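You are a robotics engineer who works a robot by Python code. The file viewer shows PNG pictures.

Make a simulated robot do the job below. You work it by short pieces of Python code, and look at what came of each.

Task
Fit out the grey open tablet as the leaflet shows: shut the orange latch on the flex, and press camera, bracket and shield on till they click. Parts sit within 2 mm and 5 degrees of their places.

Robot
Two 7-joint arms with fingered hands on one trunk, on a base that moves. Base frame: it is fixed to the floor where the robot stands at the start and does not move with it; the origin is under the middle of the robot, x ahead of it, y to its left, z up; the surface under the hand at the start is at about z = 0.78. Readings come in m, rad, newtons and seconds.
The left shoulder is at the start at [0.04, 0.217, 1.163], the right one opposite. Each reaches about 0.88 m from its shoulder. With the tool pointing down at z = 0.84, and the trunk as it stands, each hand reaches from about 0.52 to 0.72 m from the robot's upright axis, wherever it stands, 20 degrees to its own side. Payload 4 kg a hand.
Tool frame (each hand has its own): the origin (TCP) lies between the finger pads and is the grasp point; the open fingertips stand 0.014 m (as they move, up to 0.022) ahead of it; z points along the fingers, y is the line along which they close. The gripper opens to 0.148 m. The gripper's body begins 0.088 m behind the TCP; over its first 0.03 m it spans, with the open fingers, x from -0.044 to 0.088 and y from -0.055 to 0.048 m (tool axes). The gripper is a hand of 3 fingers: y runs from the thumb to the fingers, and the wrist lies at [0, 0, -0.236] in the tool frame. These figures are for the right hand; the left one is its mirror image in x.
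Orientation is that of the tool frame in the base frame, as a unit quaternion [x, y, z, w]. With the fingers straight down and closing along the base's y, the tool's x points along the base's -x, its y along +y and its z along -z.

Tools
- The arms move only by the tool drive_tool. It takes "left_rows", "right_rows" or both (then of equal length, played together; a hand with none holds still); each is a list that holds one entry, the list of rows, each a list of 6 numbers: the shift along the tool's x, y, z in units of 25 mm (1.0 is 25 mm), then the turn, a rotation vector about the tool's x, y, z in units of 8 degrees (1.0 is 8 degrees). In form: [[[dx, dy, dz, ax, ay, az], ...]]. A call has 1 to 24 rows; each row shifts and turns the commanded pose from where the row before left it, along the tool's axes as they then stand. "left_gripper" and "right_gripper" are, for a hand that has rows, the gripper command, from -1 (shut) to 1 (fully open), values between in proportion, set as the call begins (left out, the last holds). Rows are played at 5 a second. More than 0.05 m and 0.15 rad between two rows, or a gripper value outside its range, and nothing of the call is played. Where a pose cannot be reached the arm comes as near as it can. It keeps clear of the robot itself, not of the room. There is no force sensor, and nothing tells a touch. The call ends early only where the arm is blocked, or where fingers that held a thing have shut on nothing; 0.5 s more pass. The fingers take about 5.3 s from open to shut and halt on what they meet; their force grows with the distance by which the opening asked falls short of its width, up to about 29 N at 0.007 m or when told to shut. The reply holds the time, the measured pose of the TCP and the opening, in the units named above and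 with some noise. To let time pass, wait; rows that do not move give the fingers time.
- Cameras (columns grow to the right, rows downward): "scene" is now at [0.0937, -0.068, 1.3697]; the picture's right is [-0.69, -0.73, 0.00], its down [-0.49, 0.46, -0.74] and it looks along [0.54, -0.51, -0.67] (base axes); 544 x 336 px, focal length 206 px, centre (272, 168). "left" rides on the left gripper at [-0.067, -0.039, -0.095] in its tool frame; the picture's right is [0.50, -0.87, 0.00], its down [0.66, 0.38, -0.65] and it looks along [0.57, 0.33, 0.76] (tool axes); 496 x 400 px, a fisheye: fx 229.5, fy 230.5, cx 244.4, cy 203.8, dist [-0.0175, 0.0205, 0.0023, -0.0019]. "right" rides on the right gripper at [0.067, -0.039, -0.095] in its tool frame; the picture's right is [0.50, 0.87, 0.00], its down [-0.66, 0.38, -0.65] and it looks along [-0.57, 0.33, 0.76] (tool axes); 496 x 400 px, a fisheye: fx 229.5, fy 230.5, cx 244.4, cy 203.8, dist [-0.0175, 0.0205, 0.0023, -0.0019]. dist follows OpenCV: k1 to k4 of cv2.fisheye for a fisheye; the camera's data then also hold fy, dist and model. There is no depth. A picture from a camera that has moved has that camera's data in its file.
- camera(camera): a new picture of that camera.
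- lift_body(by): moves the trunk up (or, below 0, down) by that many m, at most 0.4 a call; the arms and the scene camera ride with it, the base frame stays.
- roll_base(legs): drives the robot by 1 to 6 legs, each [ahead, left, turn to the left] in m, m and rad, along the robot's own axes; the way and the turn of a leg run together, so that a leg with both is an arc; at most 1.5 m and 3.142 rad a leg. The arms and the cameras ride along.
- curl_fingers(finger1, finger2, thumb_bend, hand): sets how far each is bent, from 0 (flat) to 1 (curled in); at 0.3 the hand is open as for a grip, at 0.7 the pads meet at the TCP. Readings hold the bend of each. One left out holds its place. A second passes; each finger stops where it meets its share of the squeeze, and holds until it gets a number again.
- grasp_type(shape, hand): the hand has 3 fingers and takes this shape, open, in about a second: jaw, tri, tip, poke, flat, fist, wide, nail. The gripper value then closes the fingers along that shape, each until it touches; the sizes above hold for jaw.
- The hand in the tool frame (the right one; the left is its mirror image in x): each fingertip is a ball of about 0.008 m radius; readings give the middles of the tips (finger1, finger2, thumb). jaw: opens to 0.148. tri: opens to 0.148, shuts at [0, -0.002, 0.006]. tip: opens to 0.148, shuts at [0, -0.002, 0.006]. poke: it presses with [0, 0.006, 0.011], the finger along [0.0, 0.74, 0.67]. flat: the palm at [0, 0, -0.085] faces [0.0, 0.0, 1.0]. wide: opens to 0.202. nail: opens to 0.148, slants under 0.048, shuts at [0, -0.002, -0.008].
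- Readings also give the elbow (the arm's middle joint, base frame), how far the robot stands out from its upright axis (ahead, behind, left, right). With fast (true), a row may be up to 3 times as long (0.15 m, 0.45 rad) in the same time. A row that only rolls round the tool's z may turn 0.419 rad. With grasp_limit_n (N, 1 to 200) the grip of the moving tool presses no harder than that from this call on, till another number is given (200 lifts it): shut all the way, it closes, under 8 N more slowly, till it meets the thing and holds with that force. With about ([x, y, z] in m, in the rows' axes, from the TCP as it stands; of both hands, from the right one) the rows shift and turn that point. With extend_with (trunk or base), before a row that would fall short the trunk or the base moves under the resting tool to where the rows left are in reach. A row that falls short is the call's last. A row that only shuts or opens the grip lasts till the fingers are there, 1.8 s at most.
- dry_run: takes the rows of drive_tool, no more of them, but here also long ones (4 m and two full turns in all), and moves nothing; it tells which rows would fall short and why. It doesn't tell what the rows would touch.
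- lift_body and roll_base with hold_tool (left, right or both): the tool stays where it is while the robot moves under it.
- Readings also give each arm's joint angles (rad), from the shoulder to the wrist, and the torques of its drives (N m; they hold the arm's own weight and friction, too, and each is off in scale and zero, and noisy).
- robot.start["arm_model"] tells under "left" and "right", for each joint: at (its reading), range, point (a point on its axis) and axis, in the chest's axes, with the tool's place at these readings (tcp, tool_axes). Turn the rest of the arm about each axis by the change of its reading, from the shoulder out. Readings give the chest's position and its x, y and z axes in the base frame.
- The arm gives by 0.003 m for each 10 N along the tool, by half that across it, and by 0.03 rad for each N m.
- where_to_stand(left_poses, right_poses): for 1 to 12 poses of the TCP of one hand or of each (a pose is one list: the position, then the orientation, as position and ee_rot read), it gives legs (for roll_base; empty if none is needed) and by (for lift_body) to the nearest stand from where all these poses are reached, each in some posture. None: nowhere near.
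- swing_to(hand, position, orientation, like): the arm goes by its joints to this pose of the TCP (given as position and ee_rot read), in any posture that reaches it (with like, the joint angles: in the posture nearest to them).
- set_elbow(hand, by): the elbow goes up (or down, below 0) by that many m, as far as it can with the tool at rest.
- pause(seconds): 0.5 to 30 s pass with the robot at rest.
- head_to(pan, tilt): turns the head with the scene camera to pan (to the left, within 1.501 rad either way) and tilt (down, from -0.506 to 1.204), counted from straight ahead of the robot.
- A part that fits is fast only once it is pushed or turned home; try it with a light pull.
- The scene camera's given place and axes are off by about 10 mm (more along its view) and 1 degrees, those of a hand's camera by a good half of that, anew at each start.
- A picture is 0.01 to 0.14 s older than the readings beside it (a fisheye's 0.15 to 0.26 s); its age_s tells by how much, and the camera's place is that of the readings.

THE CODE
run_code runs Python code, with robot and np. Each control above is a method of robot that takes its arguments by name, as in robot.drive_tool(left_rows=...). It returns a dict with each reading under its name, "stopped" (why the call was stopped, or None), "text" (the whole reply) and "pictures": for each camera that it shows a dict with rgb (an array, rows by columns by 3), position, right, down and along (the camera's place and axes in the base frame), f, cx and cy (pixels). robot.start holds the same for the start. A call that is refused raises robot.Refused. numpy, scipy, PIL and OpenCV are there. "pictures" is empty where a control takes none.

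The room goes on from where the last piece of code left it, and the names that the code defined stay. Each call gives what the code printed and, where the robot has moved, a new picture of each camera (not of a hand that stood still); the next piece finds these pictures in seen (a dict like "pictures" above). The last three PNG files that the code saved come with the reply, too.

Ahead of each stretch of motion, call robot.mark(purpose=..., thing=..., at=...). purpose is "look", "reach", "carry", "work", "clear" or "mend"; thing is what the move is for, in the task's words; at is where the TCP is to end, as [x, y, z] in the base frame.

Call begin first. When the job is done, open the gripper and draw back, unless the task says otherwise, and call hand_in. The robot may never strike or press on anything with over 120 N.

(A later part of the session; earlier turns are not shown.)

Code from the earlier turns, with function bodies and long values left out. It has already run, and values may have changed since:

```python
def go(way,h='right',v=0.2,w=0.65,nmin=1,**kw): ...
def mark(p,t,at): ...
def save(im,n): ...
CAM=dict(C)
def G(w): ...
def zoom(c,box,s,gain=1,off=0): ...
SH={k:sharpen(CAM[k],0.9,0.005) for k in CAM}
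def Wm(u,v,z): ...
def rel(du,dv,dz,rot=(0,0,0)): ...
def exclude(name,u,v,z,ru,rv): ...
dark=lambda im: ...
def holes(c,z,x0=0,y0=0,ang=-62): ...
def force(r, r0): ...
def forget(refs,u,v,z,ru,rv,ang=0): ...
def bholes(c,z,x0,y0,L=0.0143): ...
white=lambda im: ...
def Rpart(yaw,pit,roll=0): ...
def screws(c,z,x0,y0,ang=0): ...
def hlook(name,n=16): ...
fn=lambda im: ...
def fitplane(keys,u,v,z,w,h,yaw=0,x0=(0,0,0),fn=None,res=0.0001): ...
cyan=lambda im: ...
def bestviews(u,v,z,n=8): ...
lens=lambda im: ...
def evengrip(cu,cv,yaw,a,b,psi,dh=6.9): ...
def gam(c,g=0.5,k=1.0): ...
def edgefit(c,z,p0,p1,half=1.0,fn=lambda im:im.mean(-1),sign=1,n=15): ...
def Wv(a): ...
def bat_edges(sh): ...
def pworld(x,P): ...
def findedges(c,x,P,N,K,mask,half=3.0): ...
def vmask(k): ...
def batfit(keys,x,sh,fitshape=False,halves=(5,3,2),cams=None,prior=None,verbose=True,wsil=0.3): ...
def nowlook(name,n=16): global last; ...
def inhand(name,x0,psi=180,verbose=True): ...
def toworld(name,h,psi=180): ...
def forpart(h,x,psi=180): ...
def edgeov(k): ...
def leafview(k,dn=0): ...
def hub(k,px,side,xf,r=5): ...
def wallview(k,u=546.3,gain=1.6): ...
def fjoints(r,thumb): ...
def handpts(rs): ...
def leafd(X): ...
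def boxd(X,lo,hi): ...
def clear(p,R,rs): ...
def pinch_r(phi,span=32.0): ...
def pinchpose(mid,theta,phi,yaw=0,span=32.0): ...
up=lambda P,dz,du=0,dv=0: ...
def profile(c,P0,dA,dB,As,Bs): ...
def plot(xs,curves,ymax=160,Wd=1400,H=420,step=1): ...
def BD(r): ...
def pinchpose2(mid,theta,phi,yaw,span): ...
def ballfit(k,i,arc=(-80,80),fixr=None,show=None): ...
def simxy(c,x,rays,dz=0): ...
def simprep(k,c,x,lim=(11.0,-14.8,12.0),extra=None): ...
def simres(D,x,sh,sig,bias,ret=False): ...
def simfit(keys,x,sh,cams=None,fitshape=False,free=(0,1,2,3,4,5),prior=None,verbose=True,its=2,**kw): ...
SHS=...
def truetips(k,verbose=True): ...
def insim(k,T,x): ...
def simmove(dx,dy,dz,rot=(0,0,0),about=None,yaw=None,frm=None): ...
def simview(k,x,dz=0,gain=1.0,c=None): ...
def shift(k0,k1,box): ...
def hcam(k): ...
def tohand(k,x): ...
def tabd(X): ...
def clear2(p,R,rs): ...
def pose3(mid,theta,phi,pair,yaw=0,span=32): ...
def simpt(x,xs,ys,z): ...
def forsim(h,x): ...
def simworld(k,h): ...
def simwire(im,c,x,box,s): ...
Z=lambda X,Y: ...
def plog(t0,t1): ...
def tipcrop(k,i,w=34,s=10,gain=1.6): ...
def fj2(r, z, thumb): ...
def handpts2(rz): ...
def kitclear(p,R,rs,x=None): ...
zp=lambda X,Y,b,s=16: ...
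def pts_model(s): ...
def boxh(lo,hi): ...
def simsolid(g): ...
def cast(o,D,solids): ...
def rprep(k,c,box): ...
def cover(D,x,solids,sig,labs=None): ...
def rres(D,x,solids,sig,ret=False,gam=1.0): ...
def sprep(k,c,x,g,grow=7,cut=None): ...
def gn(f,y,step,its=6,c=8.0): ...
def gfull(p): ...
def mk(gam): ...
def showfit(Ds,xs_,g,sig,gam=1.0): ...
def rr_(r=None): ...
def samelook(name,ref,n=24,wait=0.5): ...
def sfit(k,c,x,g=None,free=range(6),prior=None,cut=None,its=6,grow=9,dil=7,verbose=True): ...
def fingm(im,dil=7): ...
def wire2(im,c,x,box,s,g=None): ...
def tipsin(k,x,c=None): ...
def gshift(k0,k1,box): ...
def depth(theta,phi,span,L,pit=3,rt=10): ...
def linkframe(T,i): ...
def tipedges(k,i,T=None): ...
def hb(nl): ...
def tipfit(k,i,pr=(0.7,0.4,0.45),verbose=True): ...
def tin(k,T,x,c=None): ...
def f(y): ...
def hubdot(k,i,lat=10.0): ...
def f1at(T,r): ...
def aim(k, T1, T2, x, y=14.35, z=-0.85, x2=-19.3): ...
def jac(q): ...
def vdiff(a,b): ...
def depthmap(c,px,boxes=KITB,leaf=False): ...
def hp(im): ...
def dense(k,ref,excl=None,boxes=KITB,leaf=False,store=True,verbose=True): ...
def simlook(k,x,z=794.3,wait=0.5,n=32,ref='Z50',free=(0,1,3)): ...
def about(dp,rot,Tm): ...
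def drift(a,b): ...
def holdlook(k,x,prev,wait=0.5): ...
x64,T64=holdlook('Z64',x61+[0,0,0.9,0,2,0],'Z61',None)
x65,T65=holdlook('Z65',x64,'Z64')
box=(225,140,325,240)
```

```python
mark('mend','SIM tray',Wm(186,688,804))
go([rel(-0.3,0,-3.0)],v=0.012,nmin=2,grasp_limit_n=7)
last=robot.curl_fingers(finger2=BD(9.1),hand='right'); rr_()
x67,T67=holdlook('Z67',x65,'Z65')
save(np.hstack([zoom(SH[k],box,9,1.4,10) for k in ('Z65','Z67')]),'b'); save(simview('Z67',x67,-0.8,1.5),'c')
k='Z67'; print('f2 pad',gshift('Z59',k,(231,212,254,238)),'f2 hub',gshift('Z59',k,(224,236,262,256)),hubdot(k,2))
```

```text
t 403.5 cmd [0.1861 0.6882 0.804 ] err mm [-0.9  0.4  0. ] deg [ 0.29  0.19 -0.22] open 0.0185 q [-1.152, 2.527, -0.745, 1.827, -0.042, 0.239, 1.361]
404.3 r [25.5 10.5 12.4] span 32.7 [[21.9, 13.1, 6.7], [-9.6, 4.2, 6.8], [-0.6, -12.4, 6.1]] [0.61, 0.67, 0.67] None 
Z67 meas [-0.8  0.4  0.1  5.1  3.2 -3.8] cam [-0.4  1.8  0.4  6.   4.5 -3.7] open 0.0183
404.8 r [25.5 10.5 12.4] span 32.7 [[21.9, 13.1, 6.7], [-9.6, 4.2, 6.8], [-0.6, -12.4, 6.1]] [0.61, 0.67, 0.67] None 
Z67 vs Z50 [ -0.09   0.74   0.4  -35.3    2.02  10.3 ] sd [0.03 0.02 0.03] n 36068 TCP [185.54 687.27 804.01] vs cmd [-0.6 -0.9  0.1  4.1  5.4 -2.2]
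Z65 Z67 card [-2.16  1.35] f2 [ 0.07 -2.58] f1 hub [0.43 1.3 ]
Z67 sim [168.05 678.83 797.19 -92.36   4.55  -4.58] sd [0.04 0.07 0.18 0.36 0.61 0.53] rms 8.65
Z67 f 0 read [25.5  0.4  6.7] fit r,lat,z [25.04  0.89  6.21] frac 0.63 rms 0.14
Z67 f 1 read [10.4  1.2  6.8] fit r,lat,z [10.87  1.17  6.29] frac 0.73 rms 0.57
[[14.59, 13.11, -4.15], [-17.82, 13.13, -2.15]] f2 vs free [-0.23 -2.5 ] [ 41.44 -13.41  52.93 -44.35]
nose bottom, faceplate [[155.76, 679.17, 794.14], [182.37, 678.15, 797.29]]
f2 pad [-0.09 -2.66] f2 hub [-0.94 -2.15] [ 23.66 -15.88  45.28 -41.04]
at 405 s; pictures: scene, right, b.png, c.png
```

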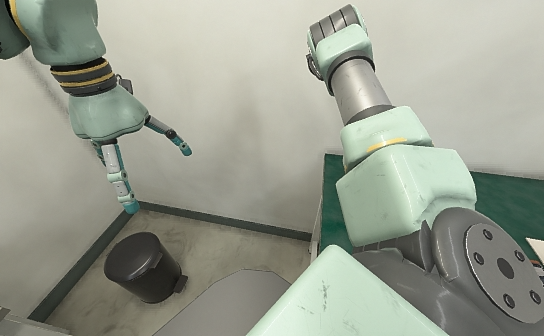

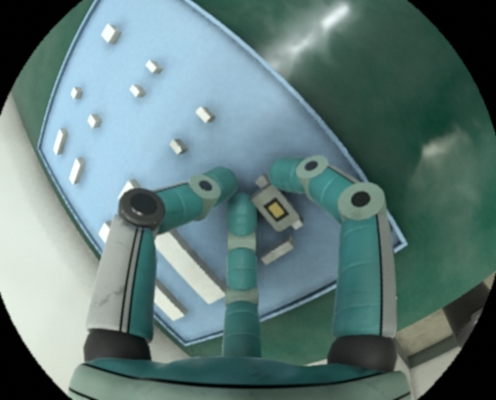

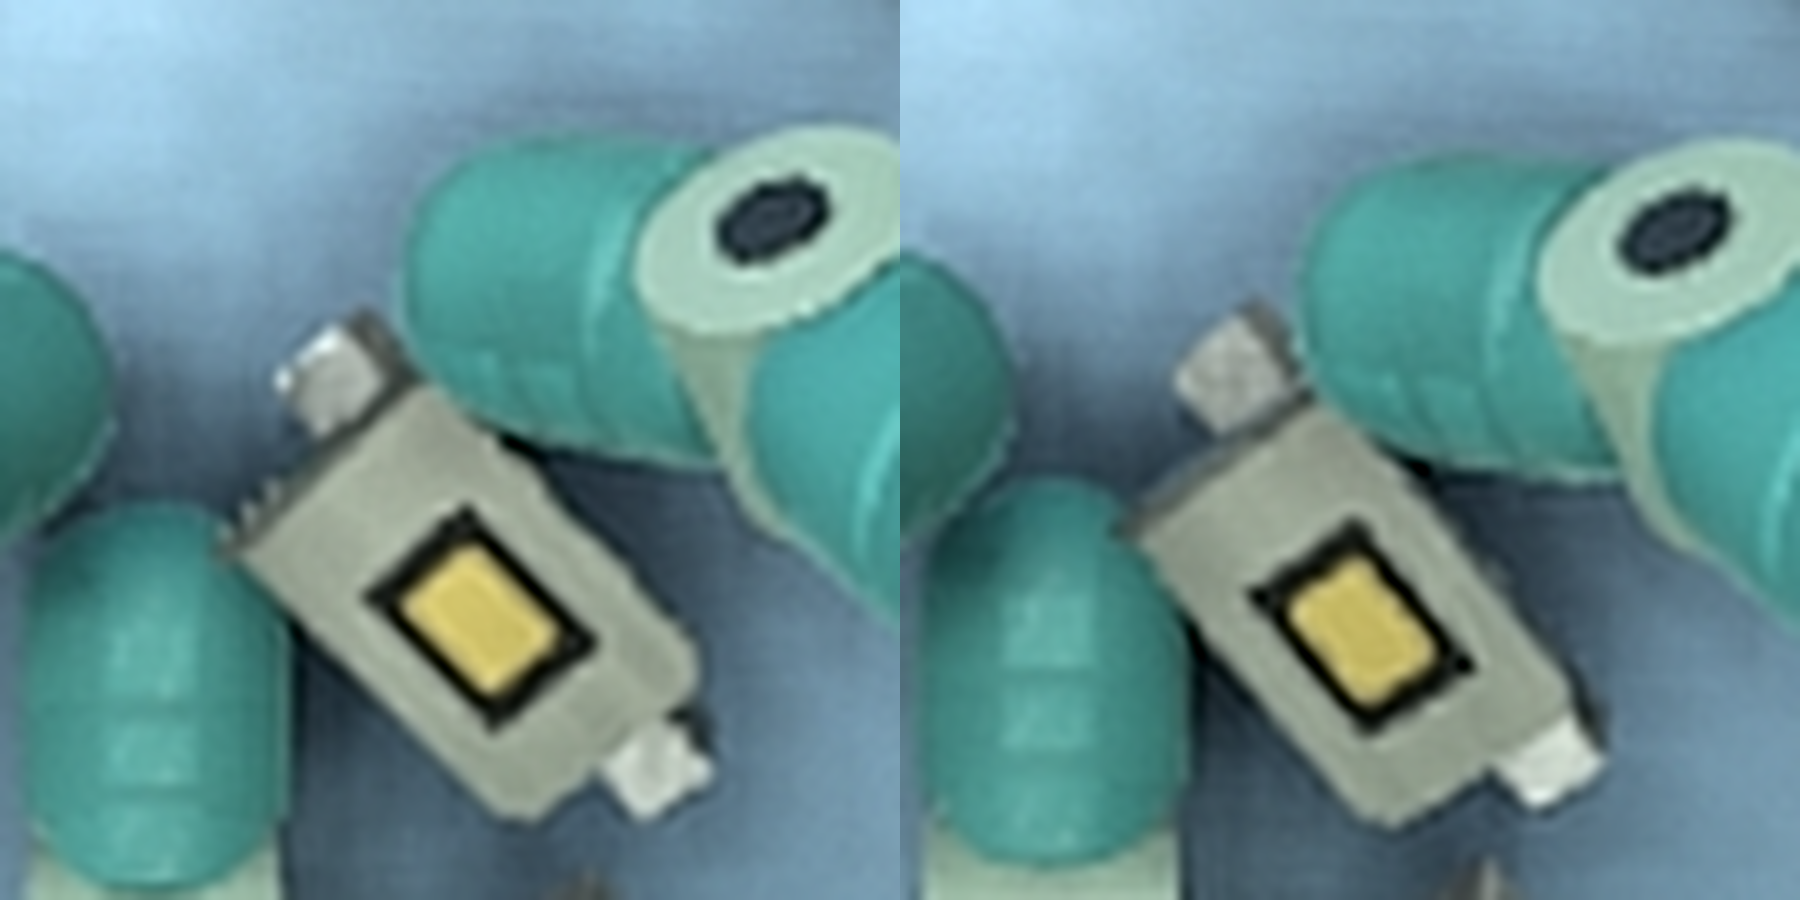

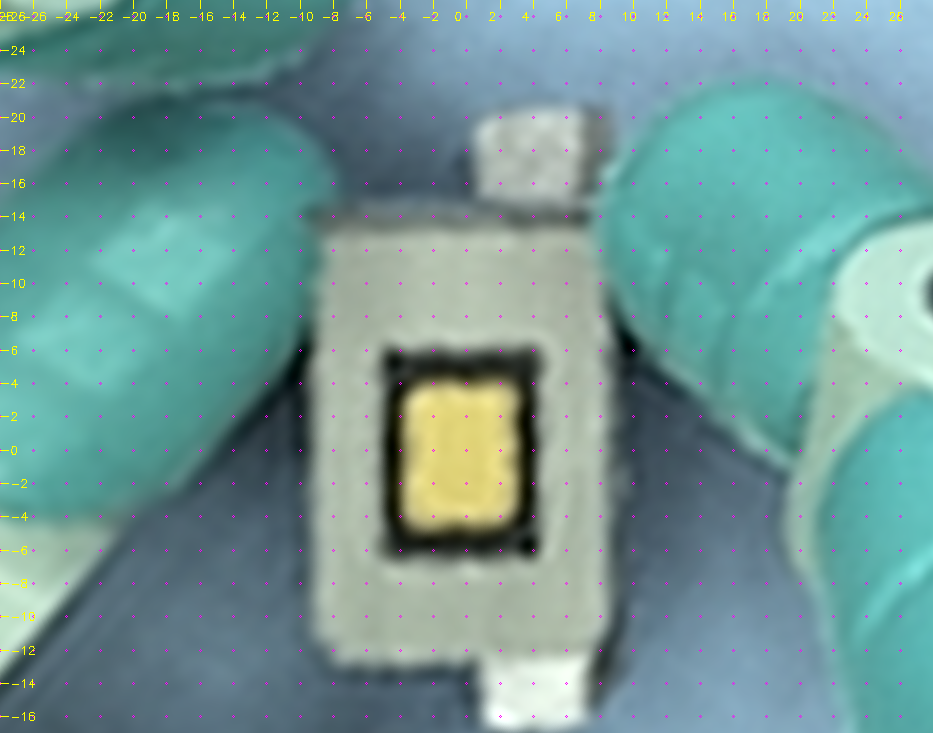

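```python
mark('carry','SIM tray',Wm(570,517,818))
go([rel(0,0,3.2)],v=0.012,nmin=2)
x68,T68=holdlook('Z68',[168,679,798,-92,6,-2],'Z67')
save(np.hstack([zoom(SH[k],box,9,1.4,10) for k in ('Z67','Z68')]),'b')
```

```text
t 405.7 cmd [0.1861 0.6882 0.8072] err mm [-0.6 -0.8  0.6] deg [ 0.29  0.19 -0.22] open 0.0183 q [-1.141, 2.529, -0.754, 1.833, -0.045, 0.243, 1.358]
Z68 meas [-0.6 -0.8  0.6  5.1  3.2 -3.8] cam [-1.8  0.1  2.3  5.3  4.1 -4. ] open 0.0183
406.2 r [25.5 10.2 12.4] span 32.1 [[21.9, 13.1, 6.7], [-9.1, 4.6, 7.1], [-0.6, -12.4, 6.1]] [0.61, 0.67, 0.67] None 
Z68 vs Z50 [  0.     0.39   4.16 -34.98   1.73  10.36] sd [0.03 0.02 0.03] n 36137 TCP [185.64 686.92 807.77] vs cmd [-0.5 -1.2  0.6  4.5  5.1 -2.2]
Z67 Z68 card [ 0.7  -1.79] f2 [ 0.28 -0.03] f1 hub [-0.05  0.05]
Z68 sim [168.   678.93 797.2  -91.19  11.9   -4.07] sd [0.03 0.07 0.16 0.33 0.44 0.5 ] rms 6.9
Z68 f 0 read [25.5  0.4  6.7] fit r,lat,z [25.03  0.93  6.22] frac 0.69 rms 0.15
Z68 f 1 read [10.2  0.6  7.1] fit r,lat,z [10.91  1.07  6.39] frac 0.67 rms 0.56
[[15.47, 13.23, -2.06], [-16.9, 13.77, -0.58]] f2 vs free [ 0.05 -2.55] [ 41.43 -13.45  52.92 -44.36]
nose bottom, faceplate [[156.19, 679.03, 792.6], [182.2, 678.56, 799.13]]
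at 406 s; pictures: scene, right, b.png
```

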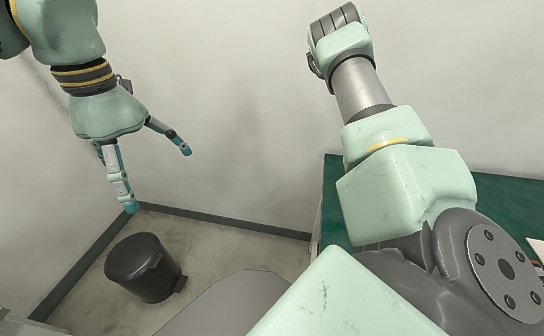

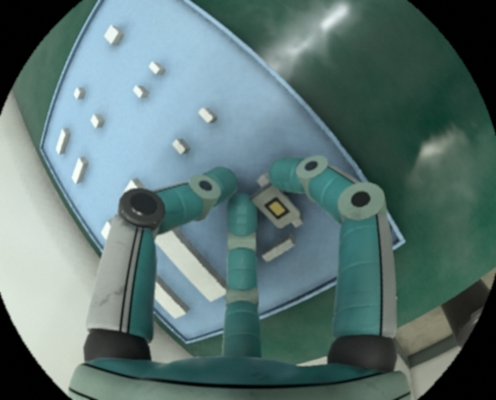

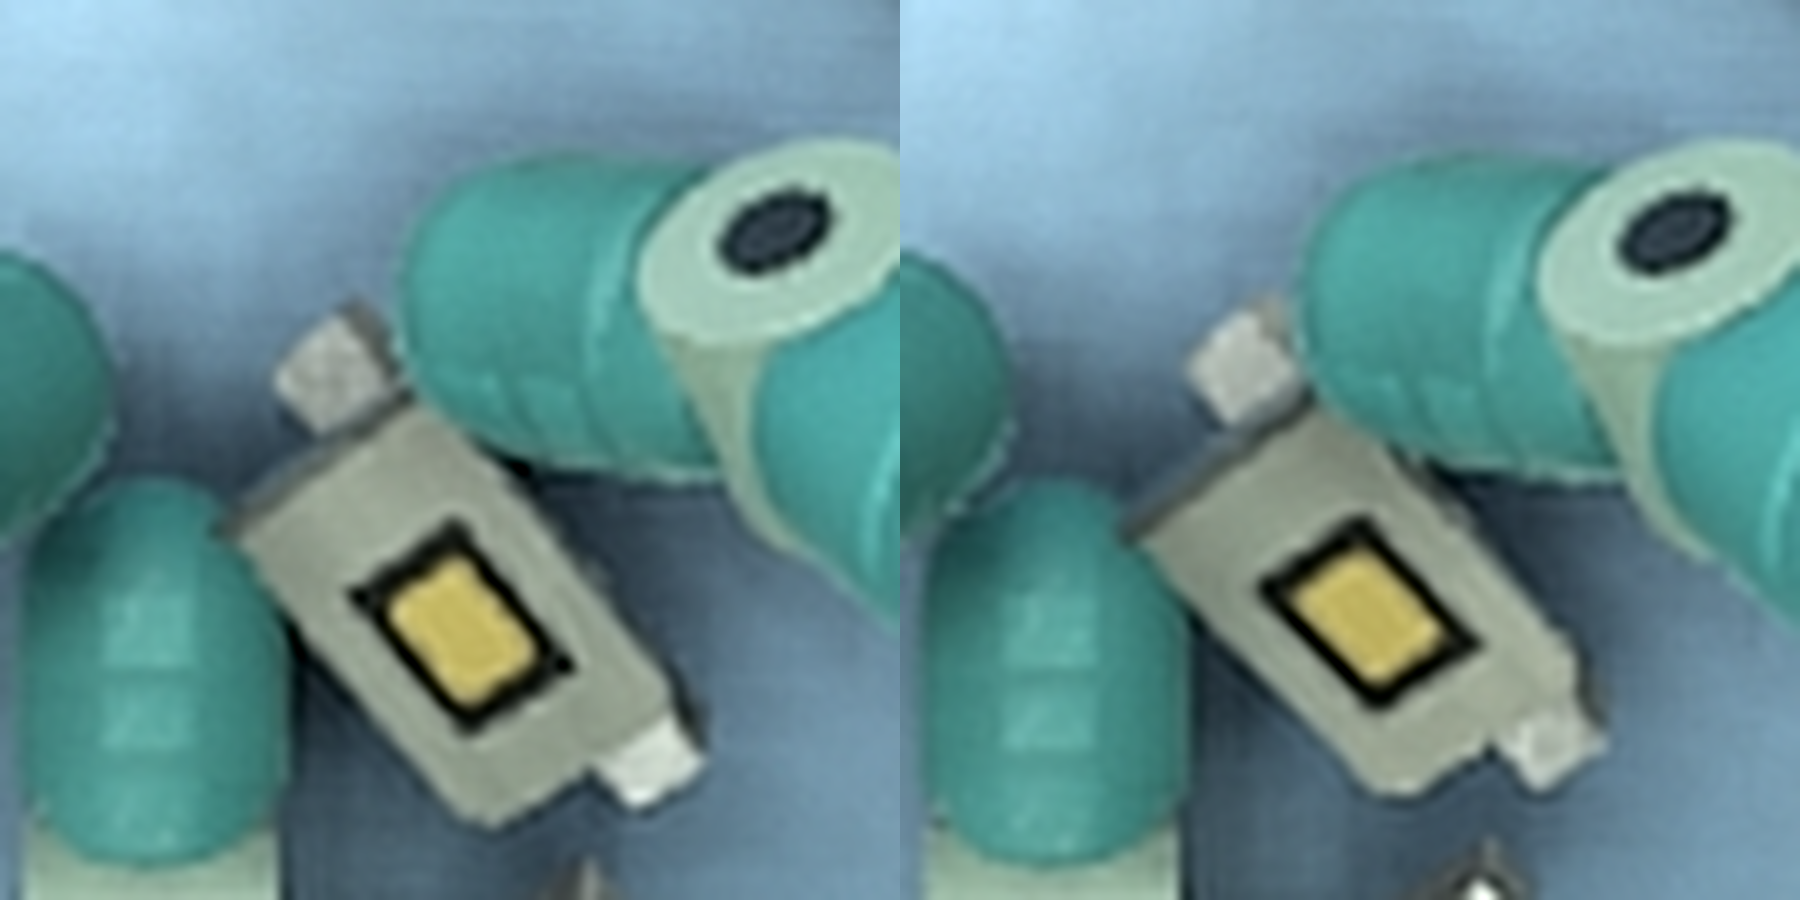

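```python
mark('mend','SIM tray',Wm(184,688,804))
go([rel(0.3,0,-3.6)],v=0.012,nmin=2)
last=robot.curl_fingers(finger1=BD(29.0),finger2=BD(11.9),hand='right'); rr_()
x69,T69=simlook('Z69',[167,677.6,794.3,-90,2.1,0])
k='Z69'; print('f2 pad',gshift('Z59',k,(231,212,254,238)),'f2 hub',gshift('Z59',k,(224,236,262,256)),hubdot(k,2))
box=(225,140,325,240)
save(np.hstack([zoom(SH[k],box,9,1.4,10) for k in ('Z60','Z69')]),'b')
```

```text
t 406.9 cmd [0.1864 0.6882 0.8036] err mm [-0.6  0.7  0.1] deg [ 0.29  0.19 -0.22] open 0.0183 q [-1.152, 2.527, -0.747, 1.827, -0.042, 0.239, 1.36]
408.2 r [28.4 14.7 12.4] span 37.6 [[24.5, 14.4, 5.1], [-12.5, 7.7, 4.2], [-0.6, -12.4, 6.1]] [0.59, 0.67, 0.67] None 
Z69 meas [-1.  -1.1 -1.3  5.1  3.2 -3.8] cam [-1.6  0.1  0.   4.4  2.9 -3.5] open 0.0221
408.7 r [30.2 13.8 12.4] span 38.3 [[26.1, 15.1, 5.5], [-11.5, 7.6, 6.0], [-0.6, -12.4, 6.1]] [0.58, 0.67, 0.67] None 
Z69 vs Z50 [ -0.11   0.74  -0.05 -35.49   2.08  10.4 ] sd [0.03 0.02 0.03] n 36076 TCP [185.52 687.27 803.56] vs cmd [-0.9 -0.9  0.   4.   5.5 -2.1]
Z69 sim [166.5  678.12 794.3  -90.99   2.1    0.  ] sd [0.02 0.02 0.2 ] rms 5.94
Z69 f 0 read [30.2  0.   5.5] fit r,lat,z [28.78  0.39  5.72] frac 0.71 rms 0.12
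Z69 f 1 read [13.8 -0.8  6. ] fit r,lat,z [14.02 -0.28  5.82] frac 0.63 rms 0.23
tips in tray [[18.19, 13.8, 0.32], [-19.2, 12.16, -1.6], [-18.27, 13.57, -1.27], [18.2, 13.8, 0.32]] [ 44.96 -13.56  55.55 -45.24] f2 shift [-0.42  2.83]
f2 pad [-0.25  3.17] f2 hub [-0.4   2.73] [ 23.67 -15.88  45.3  -41.05]
at 409 s; pictures: scene, right, a.png, b.png
```

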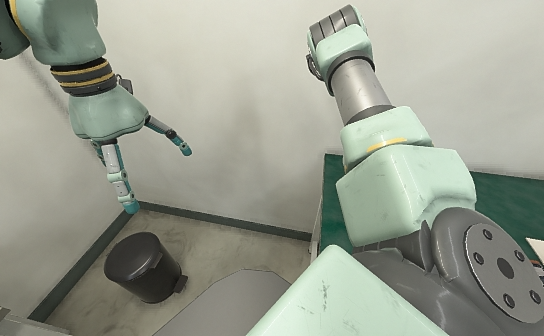

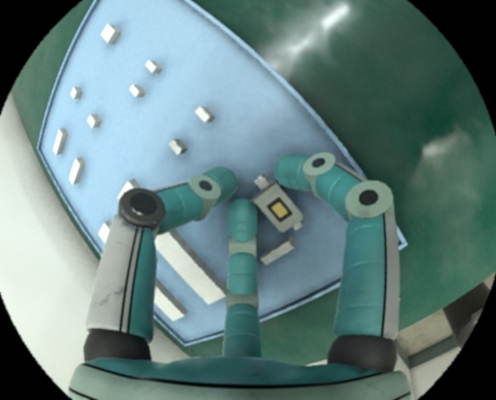

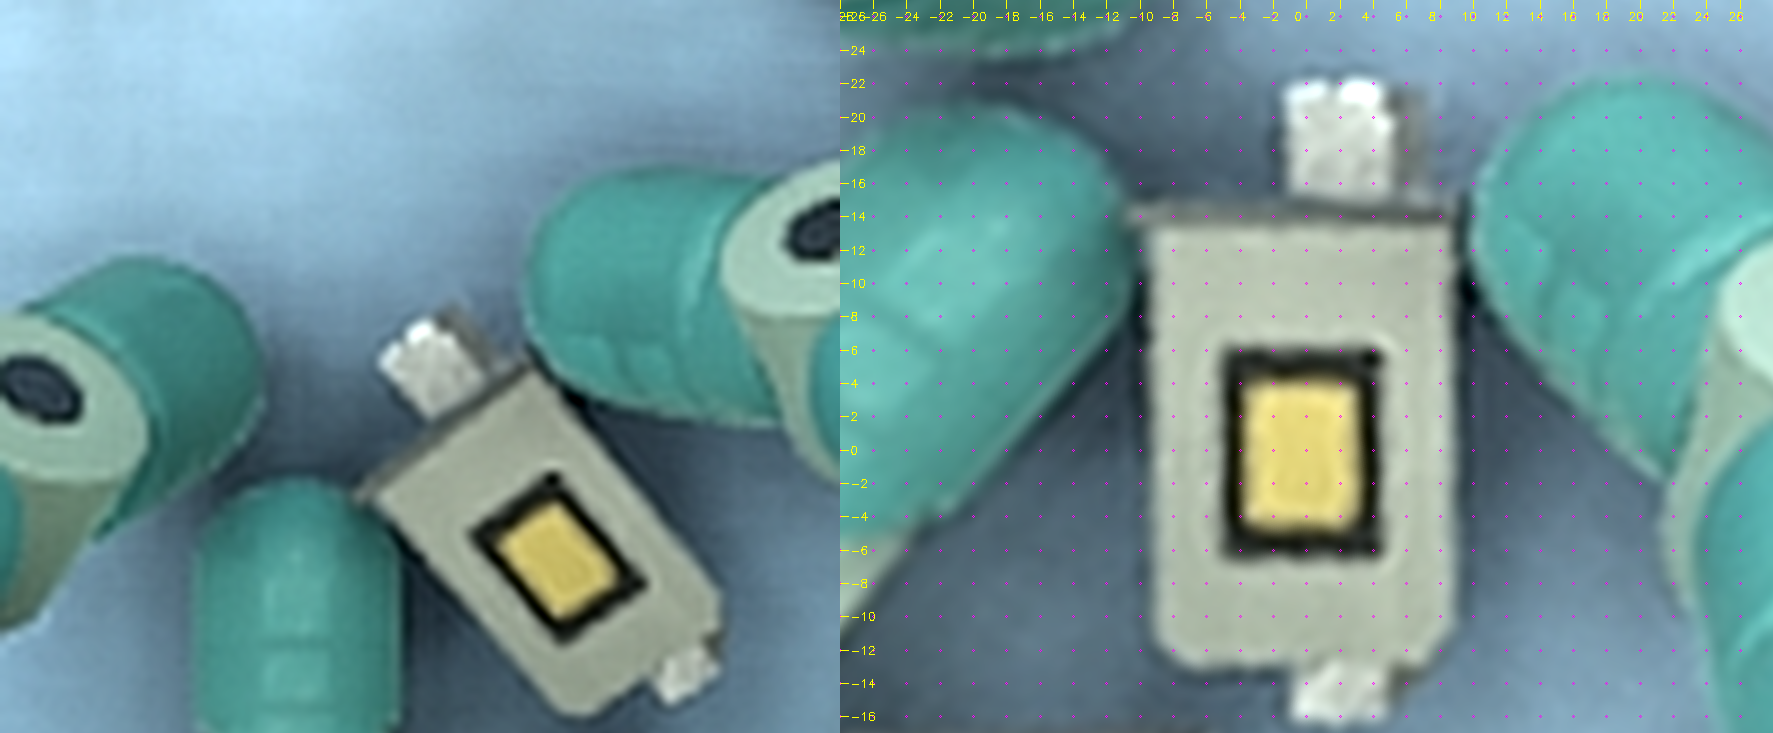

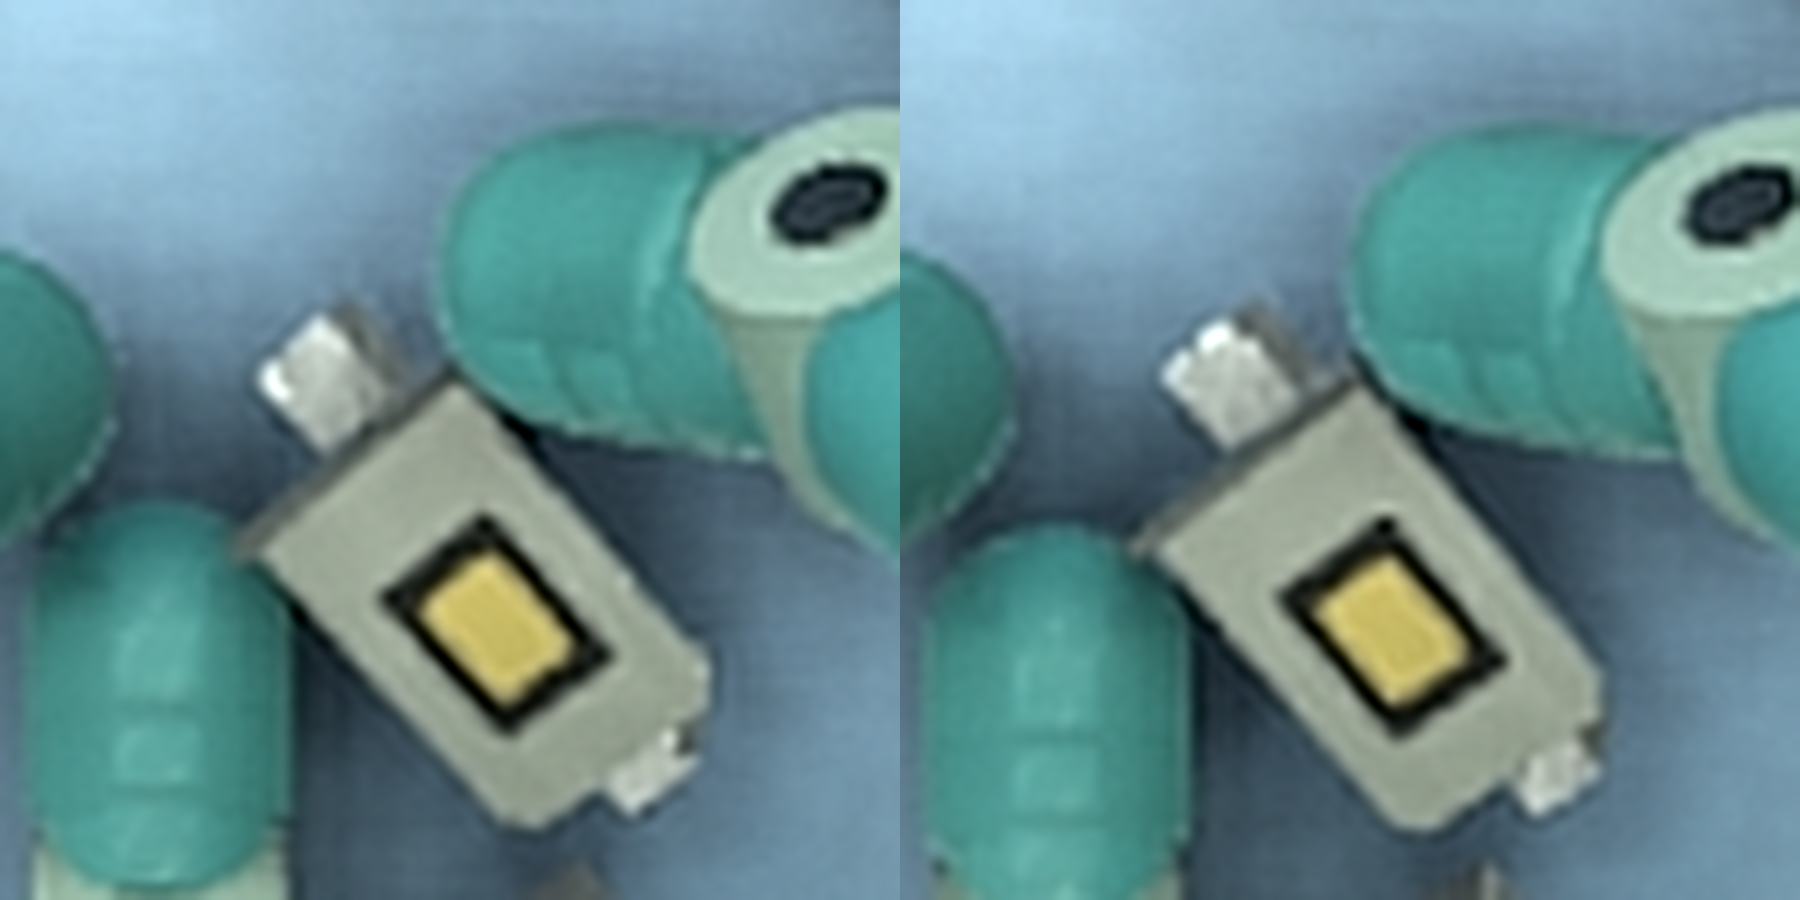

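```python
go([rel(-2.7,-0.4,0.0)],v=0.008,nmin=2)
x70,T70=simlook('Z70',x69)
print(tin('Z70',[f1at(T70[0],27.6)],x70))
```

```text
t 409.4 cmd [0.1837 0.6878 0.8036] err mm [-0.3  0.5  0.7] deg [ 0.29  0.19 -0.22] open 0.0223 q [-1.154, 2.531, -0.744, 1.827, -0.04, 0.243, 1.361]
Z70 meas [-0.3  0.3  0.7  5.1  3.2 -3.8] cam [-0.5 -0.2  1.8  3.9  3.1 -3.5] open 0.0223
409.9 r [30.1 13.8 12.4] span 38.5 [[26.3, 14.7, 6.3], [-11.5, 7.6, 6.0], [-0.6, -12.4, 6.1]] [0.58, 0.67, 0.67] None 
Z70 vs Z50 [ -2.05   0.64   0.38 -35.53   2.66  11.07] sd [0.02 0.02 0.03] n 36075 TCP [183.59 687.17 803.99] vs cmd [-0.2 -0.6  0.4  3.9  6.1 -1.5]
Z70 sim [166.64 678.12 794.3  -90.56   2.1    0.  ] sd [0.02 0.02 0.24] rms 7.85
Z70 f 0 read [30.1 -0.4  6.3] fit r,lat,z [29.48  0.23  6.05] frac 0.67 rms 0.11
Z70 f 1 read [13.8 -0.8  6. ] fit r,lat,z [13.91 -0.64  5.9 ] frac 0.51 rms 0.19
tips in tray [[19.14, 11.72, 0.55], [-18.66, 10.1, -1.24], [-18.05, 11.64, -0.77], [18.47, 11.89, 0.61]] [ 45.53 -13.19  55.73 -45.24] f2 shift [-0.26  2.7 ]
[[17.32 12.19  0.72]]
at 410 s; pictures: scene, a.png
```

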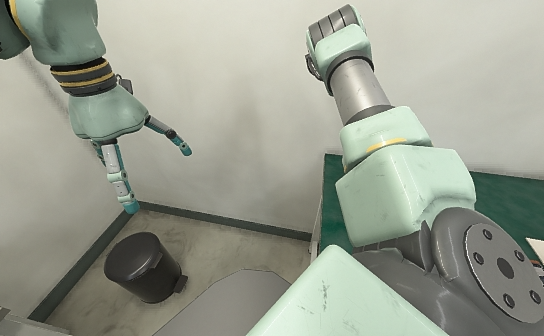

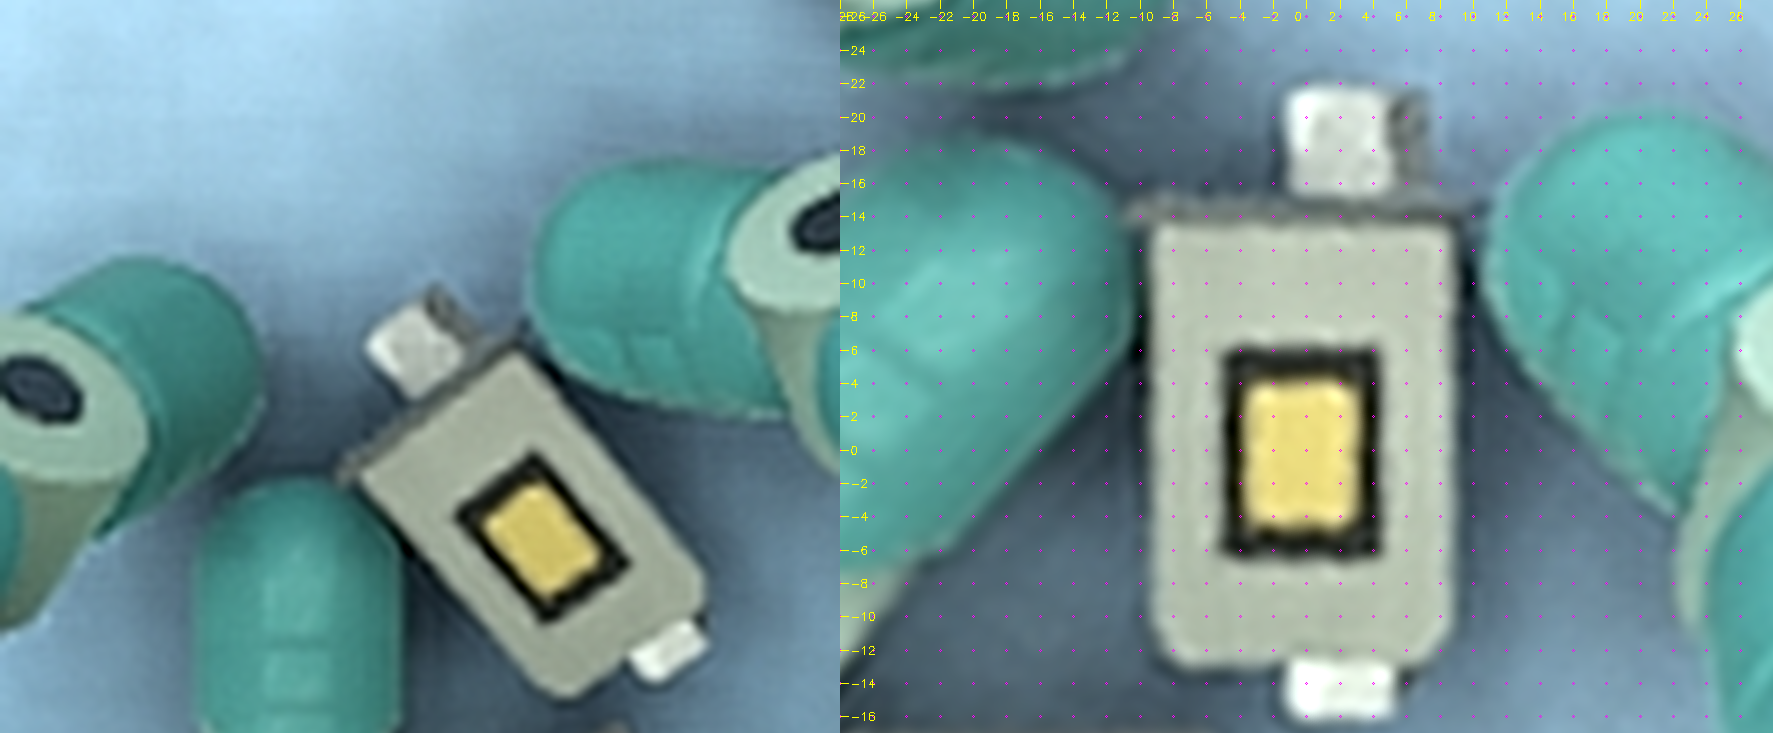

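```python
last=robot.curl_fingers(finger1=BD(23.7),finger2=BD(8.9),hand='right'); rr_()
x71,T71=holdlook('Z71',[167.8,678.4,795.0,-90.5,3,-1],'Z70')
save(np.hstack([zoom(SH[k],box,9,1.4,10) for k in ('Z70','Z71')]),'b'); save(simview('Z71',x71,-0.8,1.5),'c')
k='Z71'; print('f2 pad',gshift('Z59',k,(231,212,254,238)),'f2 hub',gshift('Z59',k,(224,236,262,256)),hubdot(k,2))
```

```text
411.2 r [24.3 10.3 12.4] span 31.7 [[21.2, 11.8, 6.2], [-9.5, 3.9, 6.2], [-0.6, -12.4, 6.1]] [0.61, 0.69, 0.68] None 
Z71 meas [-0.2  0.3  0.7  5.1  3.2 -3.8] cam [-0.5 -0.3  1.8  3.9  3.  -3.6] open 0.0179
411.7 r [25.2 10.8 12.4] span 31.2 [[21.6, 13.0, 7.0], [-8.8, 6.3, 5.8], [-0.6, -12.4, 6.1]] [0.6, 0.69, 0.68] None 
Z71 vs Z50 [ -2.03   0.67   0.39 -35.56   2.77  10.94] sd [0.02 0.02 0.03] n 35540 TCP [183.6 687.2 804. ] vs cmd [-0.1 -0.6  0.4  3.9  6.2 -1.6]
Z70 Z71 card [-5.55 -5.65] f2 [ 1.25 -5.44] f1 hub [-9.45  3.34]
Z71 sim [168.44 679.09 790.96 -91.07   3.44  10.42] sd [0.15 0.25 0.64 1.51 3.3  2.72] rms 18.45
Z71 f 0 read [25.2  0.5  7. ] fit r,lat,z [25.39  0.22  6.35] frac 0.55 rms 0.13
Z71 f 1 read [10.8 -1.1  5.8] fit r,lat,z [10.67  0.38  5.88] frac 0.59 rms 0.3
[[15.12, 11.45, 6.61], [-16.53, 11.08, 0.25]] f2 vs free [ 0.49 -2.15] [ 41.06 -12.54  52.27 -44.  ]
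nose bottom, faceplate [[156.09, 679.69, 788.18], [182.77, 679.01, 790.8]]
f2 pad [ 0.59 -2.44] f2 hub [ 0.32 -1.86] [ 23.69 -15.87  45.78 -40.76]
at 412 s; pictures: scene, right, b.png, c.png
```

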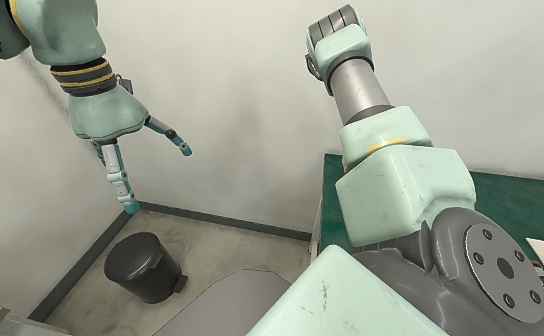

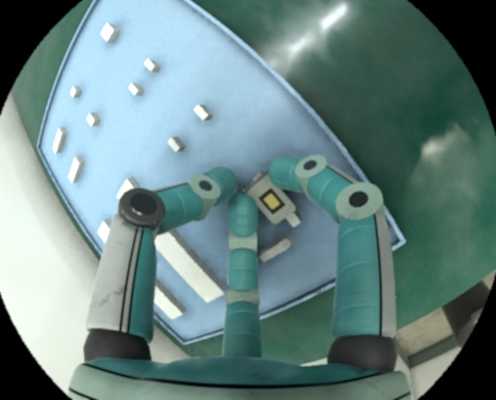

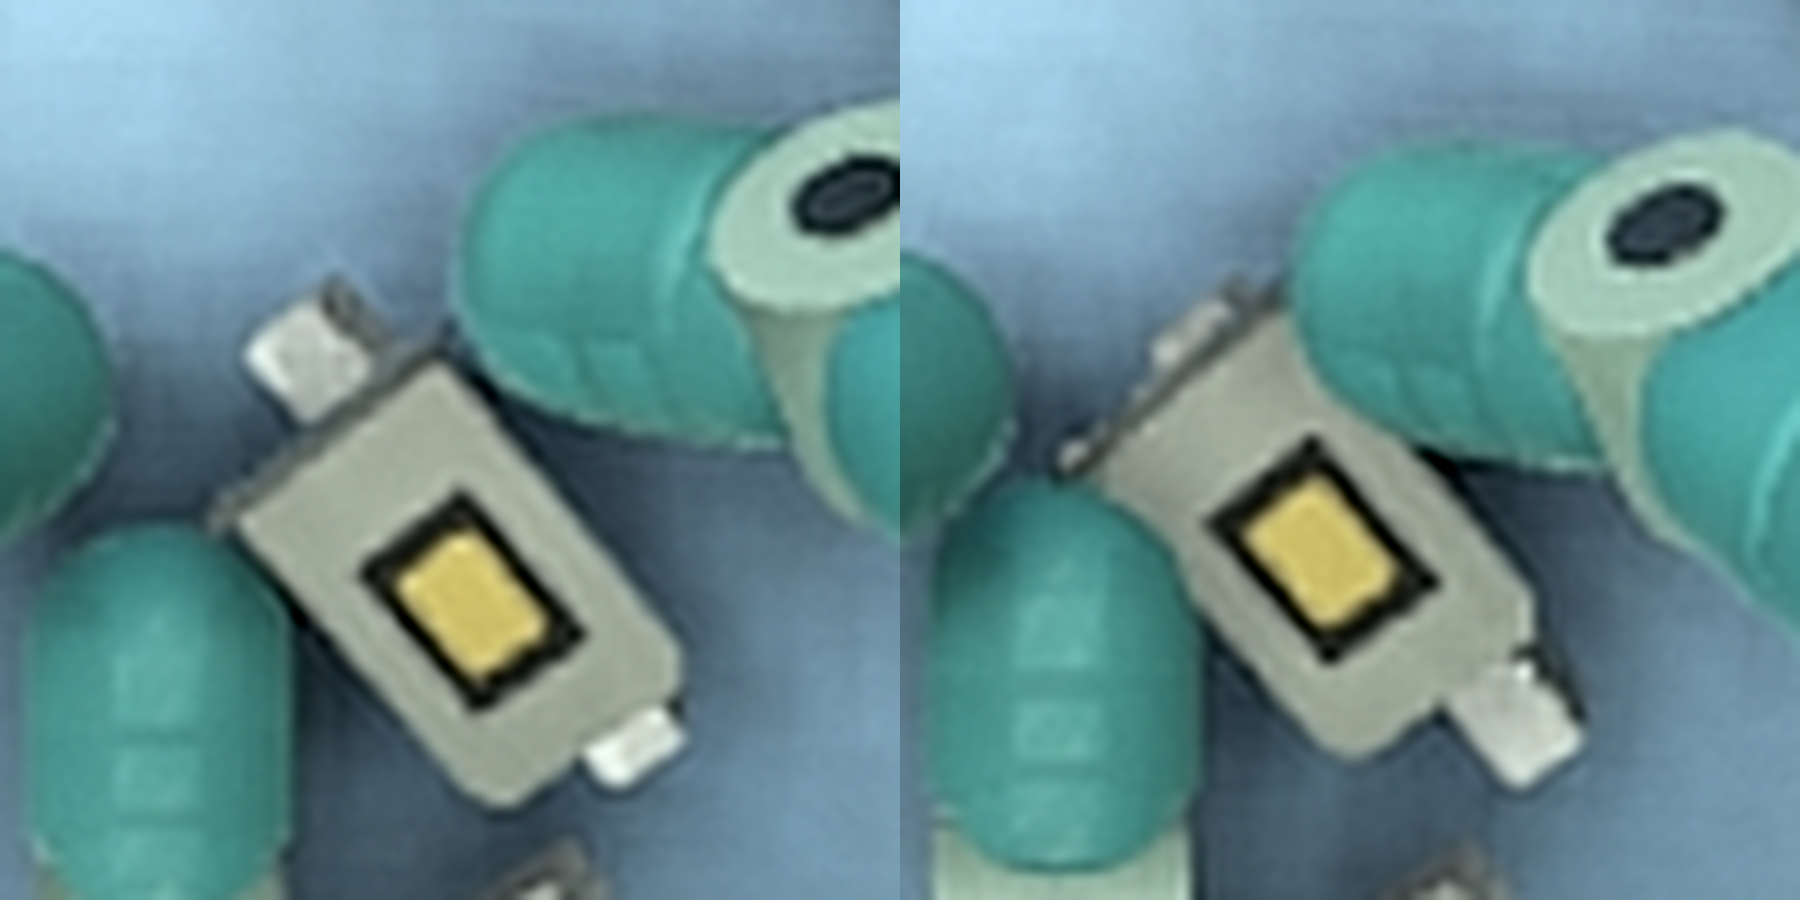

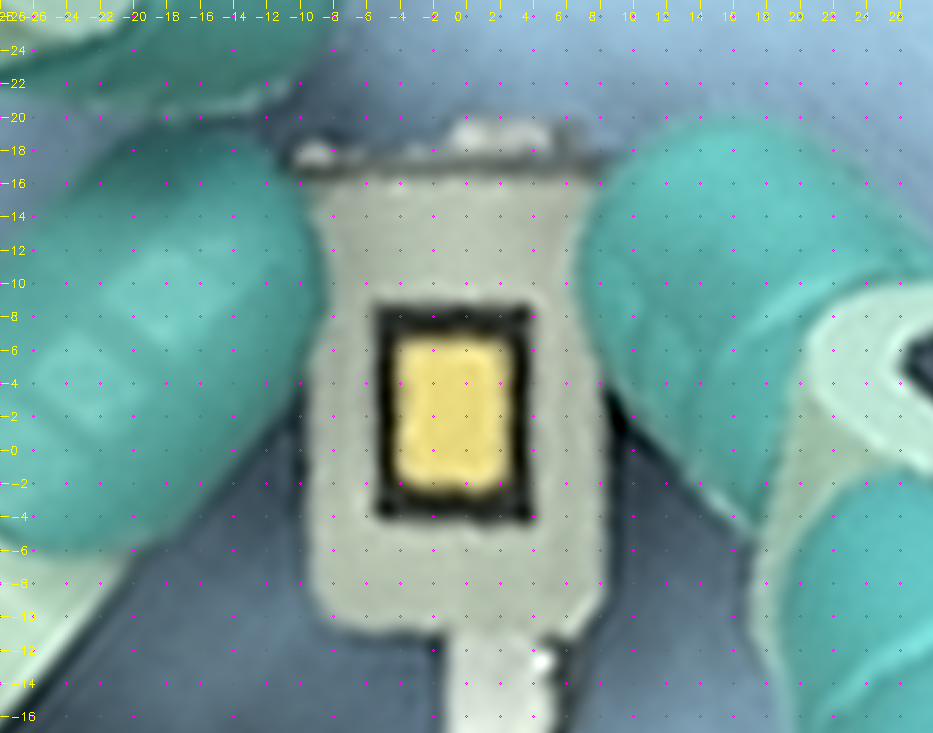

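```python
x71,T71=holdlook('Z71',[171.3,678.3,794.5,-90.5,2,0],'Z70',None)
x,D=sfit('Z71',CAM['Z71'],[171.3,678.3,794.3,-90.5,2.1,0],free=(0,1,3)); print(tin('Z71',T71,x))
x_,_=simfit(['Z71'],x,SHS,its=3); print(tin('Z71',T71,x_))
save(simview('Z71',x,0,1.5),'c')
```

```text
Z71 sim [171.31 678.16 795.23 -90.63   2.82   1.39] sd [0.03 0.07 0.16 0.31 0.67 0.55] rms 6.96
Z71 f 0 read [25.2  0.5  7. ] fit r,lat,z [25.39  0.22  6.35] frac 0.55 rms 0.13
Z71 f 1 read [10.8 -1.1  5.8] fit r,lat,z [10.67  0.38  5.88] frac 0.59 rms 0.3
[[15.25, 8.21, 0.14], [-17.0, 8.08, -1.19]] f2 vs free [ 0.49 -2.15] [ 41.06 -12.54  52.27 -44.  ]
nose bottom, faceplate [[158.92, 678.35, 792.55], [185.64, 678.03, 794.9]]
Z71 sim [171.18 678.52 794.3  -90.49   2.1    0.  ] sd [0.02 0.02 0.26] rms 6.98
[[ 15.63   8.33   0.8 ]
 [-16.65   8.29   0.25]]
['Z71'] sim [171.3  678.15 795.23 -90.89   3.61   2.23] sd [0.06 0.18 0.46 0.3  0.81 0.68] sig,bias [ 0.94 -0.14] rms 7.4 
[[ 15.21   8.27   0.25]
 [-17.02   8.    -1.54]]
at 412 s; pictures: c.png
```

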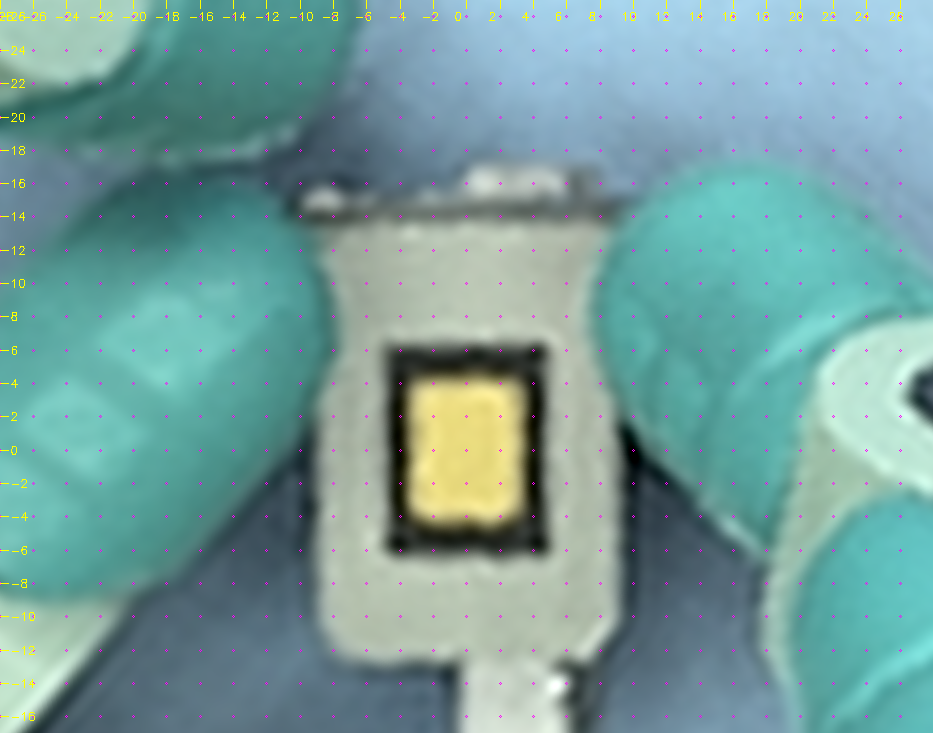

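```python
mark('carry','SIM tray',Wm(570,517,818))
go([rel(0,0,3.0)],v=0.012,nmin=2)
x72,T72=holdlook('Z72',[171.5,678.3,796.8,-90.5,5,0],'Z71')
print(gshift('Z71','Z72',(258,188,286,214)))
save(np.hstack([zoom(SH[k],box,9,1.4,10) for k in ('Z71','Z72')]),'b')
```

```text
t 412.5 cmd [0.1837 0.6878 0.8066] err mm [-0.1  0.9 -0.9] deg [ 0.29  0.19 -0.22] open 0.0179 q [-1.147, 2.532, -0.749, 1.833, -0.042, 0.244, 1.36]
Z72 meas [-0.2  1.  -1.   5.1  3.2 -3.8] cam [-0.9  0.3  0.4  5.9  3.7 -3.5] open 0.0179
413.0 r [24.6 10.8 12.4] span 30.3 [[20.7, 13.3, 6.9], [-8.8, 6.3, 5.8], [-0.6, -12.4, 6.1]] [0.6, 0.68, 0.68] None 
Z72 vs Z50 [ -2.13   0.49   2.89 -34.9    2.27  10.87] sd [0.03 0.02 0.03] n 35527 TCP [183.5  687.02 806.49] vs cmd [-0.2 -0.7 -0.1  4.5  5.7 -1.7]
Z71 Z72 card [ 0.72 -0.36] f2 [1.04 0.53] f1 hub [-1.29  0.37]
Z72 sim [171.03 677.87 797.28 -88.19   2.62   0.4 ] sd [0.03 0.05 0.12 0.24 0.52 0.45] rms 6.16
Z72 f 0 read [24.6  1.2  6.9] fit r,lat,z [25.12  0.01  6.31] frac 0.49 rms 0.19
Z72 f 1 read [10.8 -1.1  5.8] fit r,lat,z [11.8  -0.    5.84] frac 0.51 rms 0.44
[[15.29, 8.0, 0.5], [-17.34, 8.05, -0.86]] f2 vs free [ 1.45 -1.62] [ 40.51 -12.44  51.63 -43.86]
nose bottom, faceplate [[158.65, 677.5, 794.64], [185.36, 678.33, 796.89]]
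[ 0.53 -0.14]
at 413 s; pictures: scene, b.png
```

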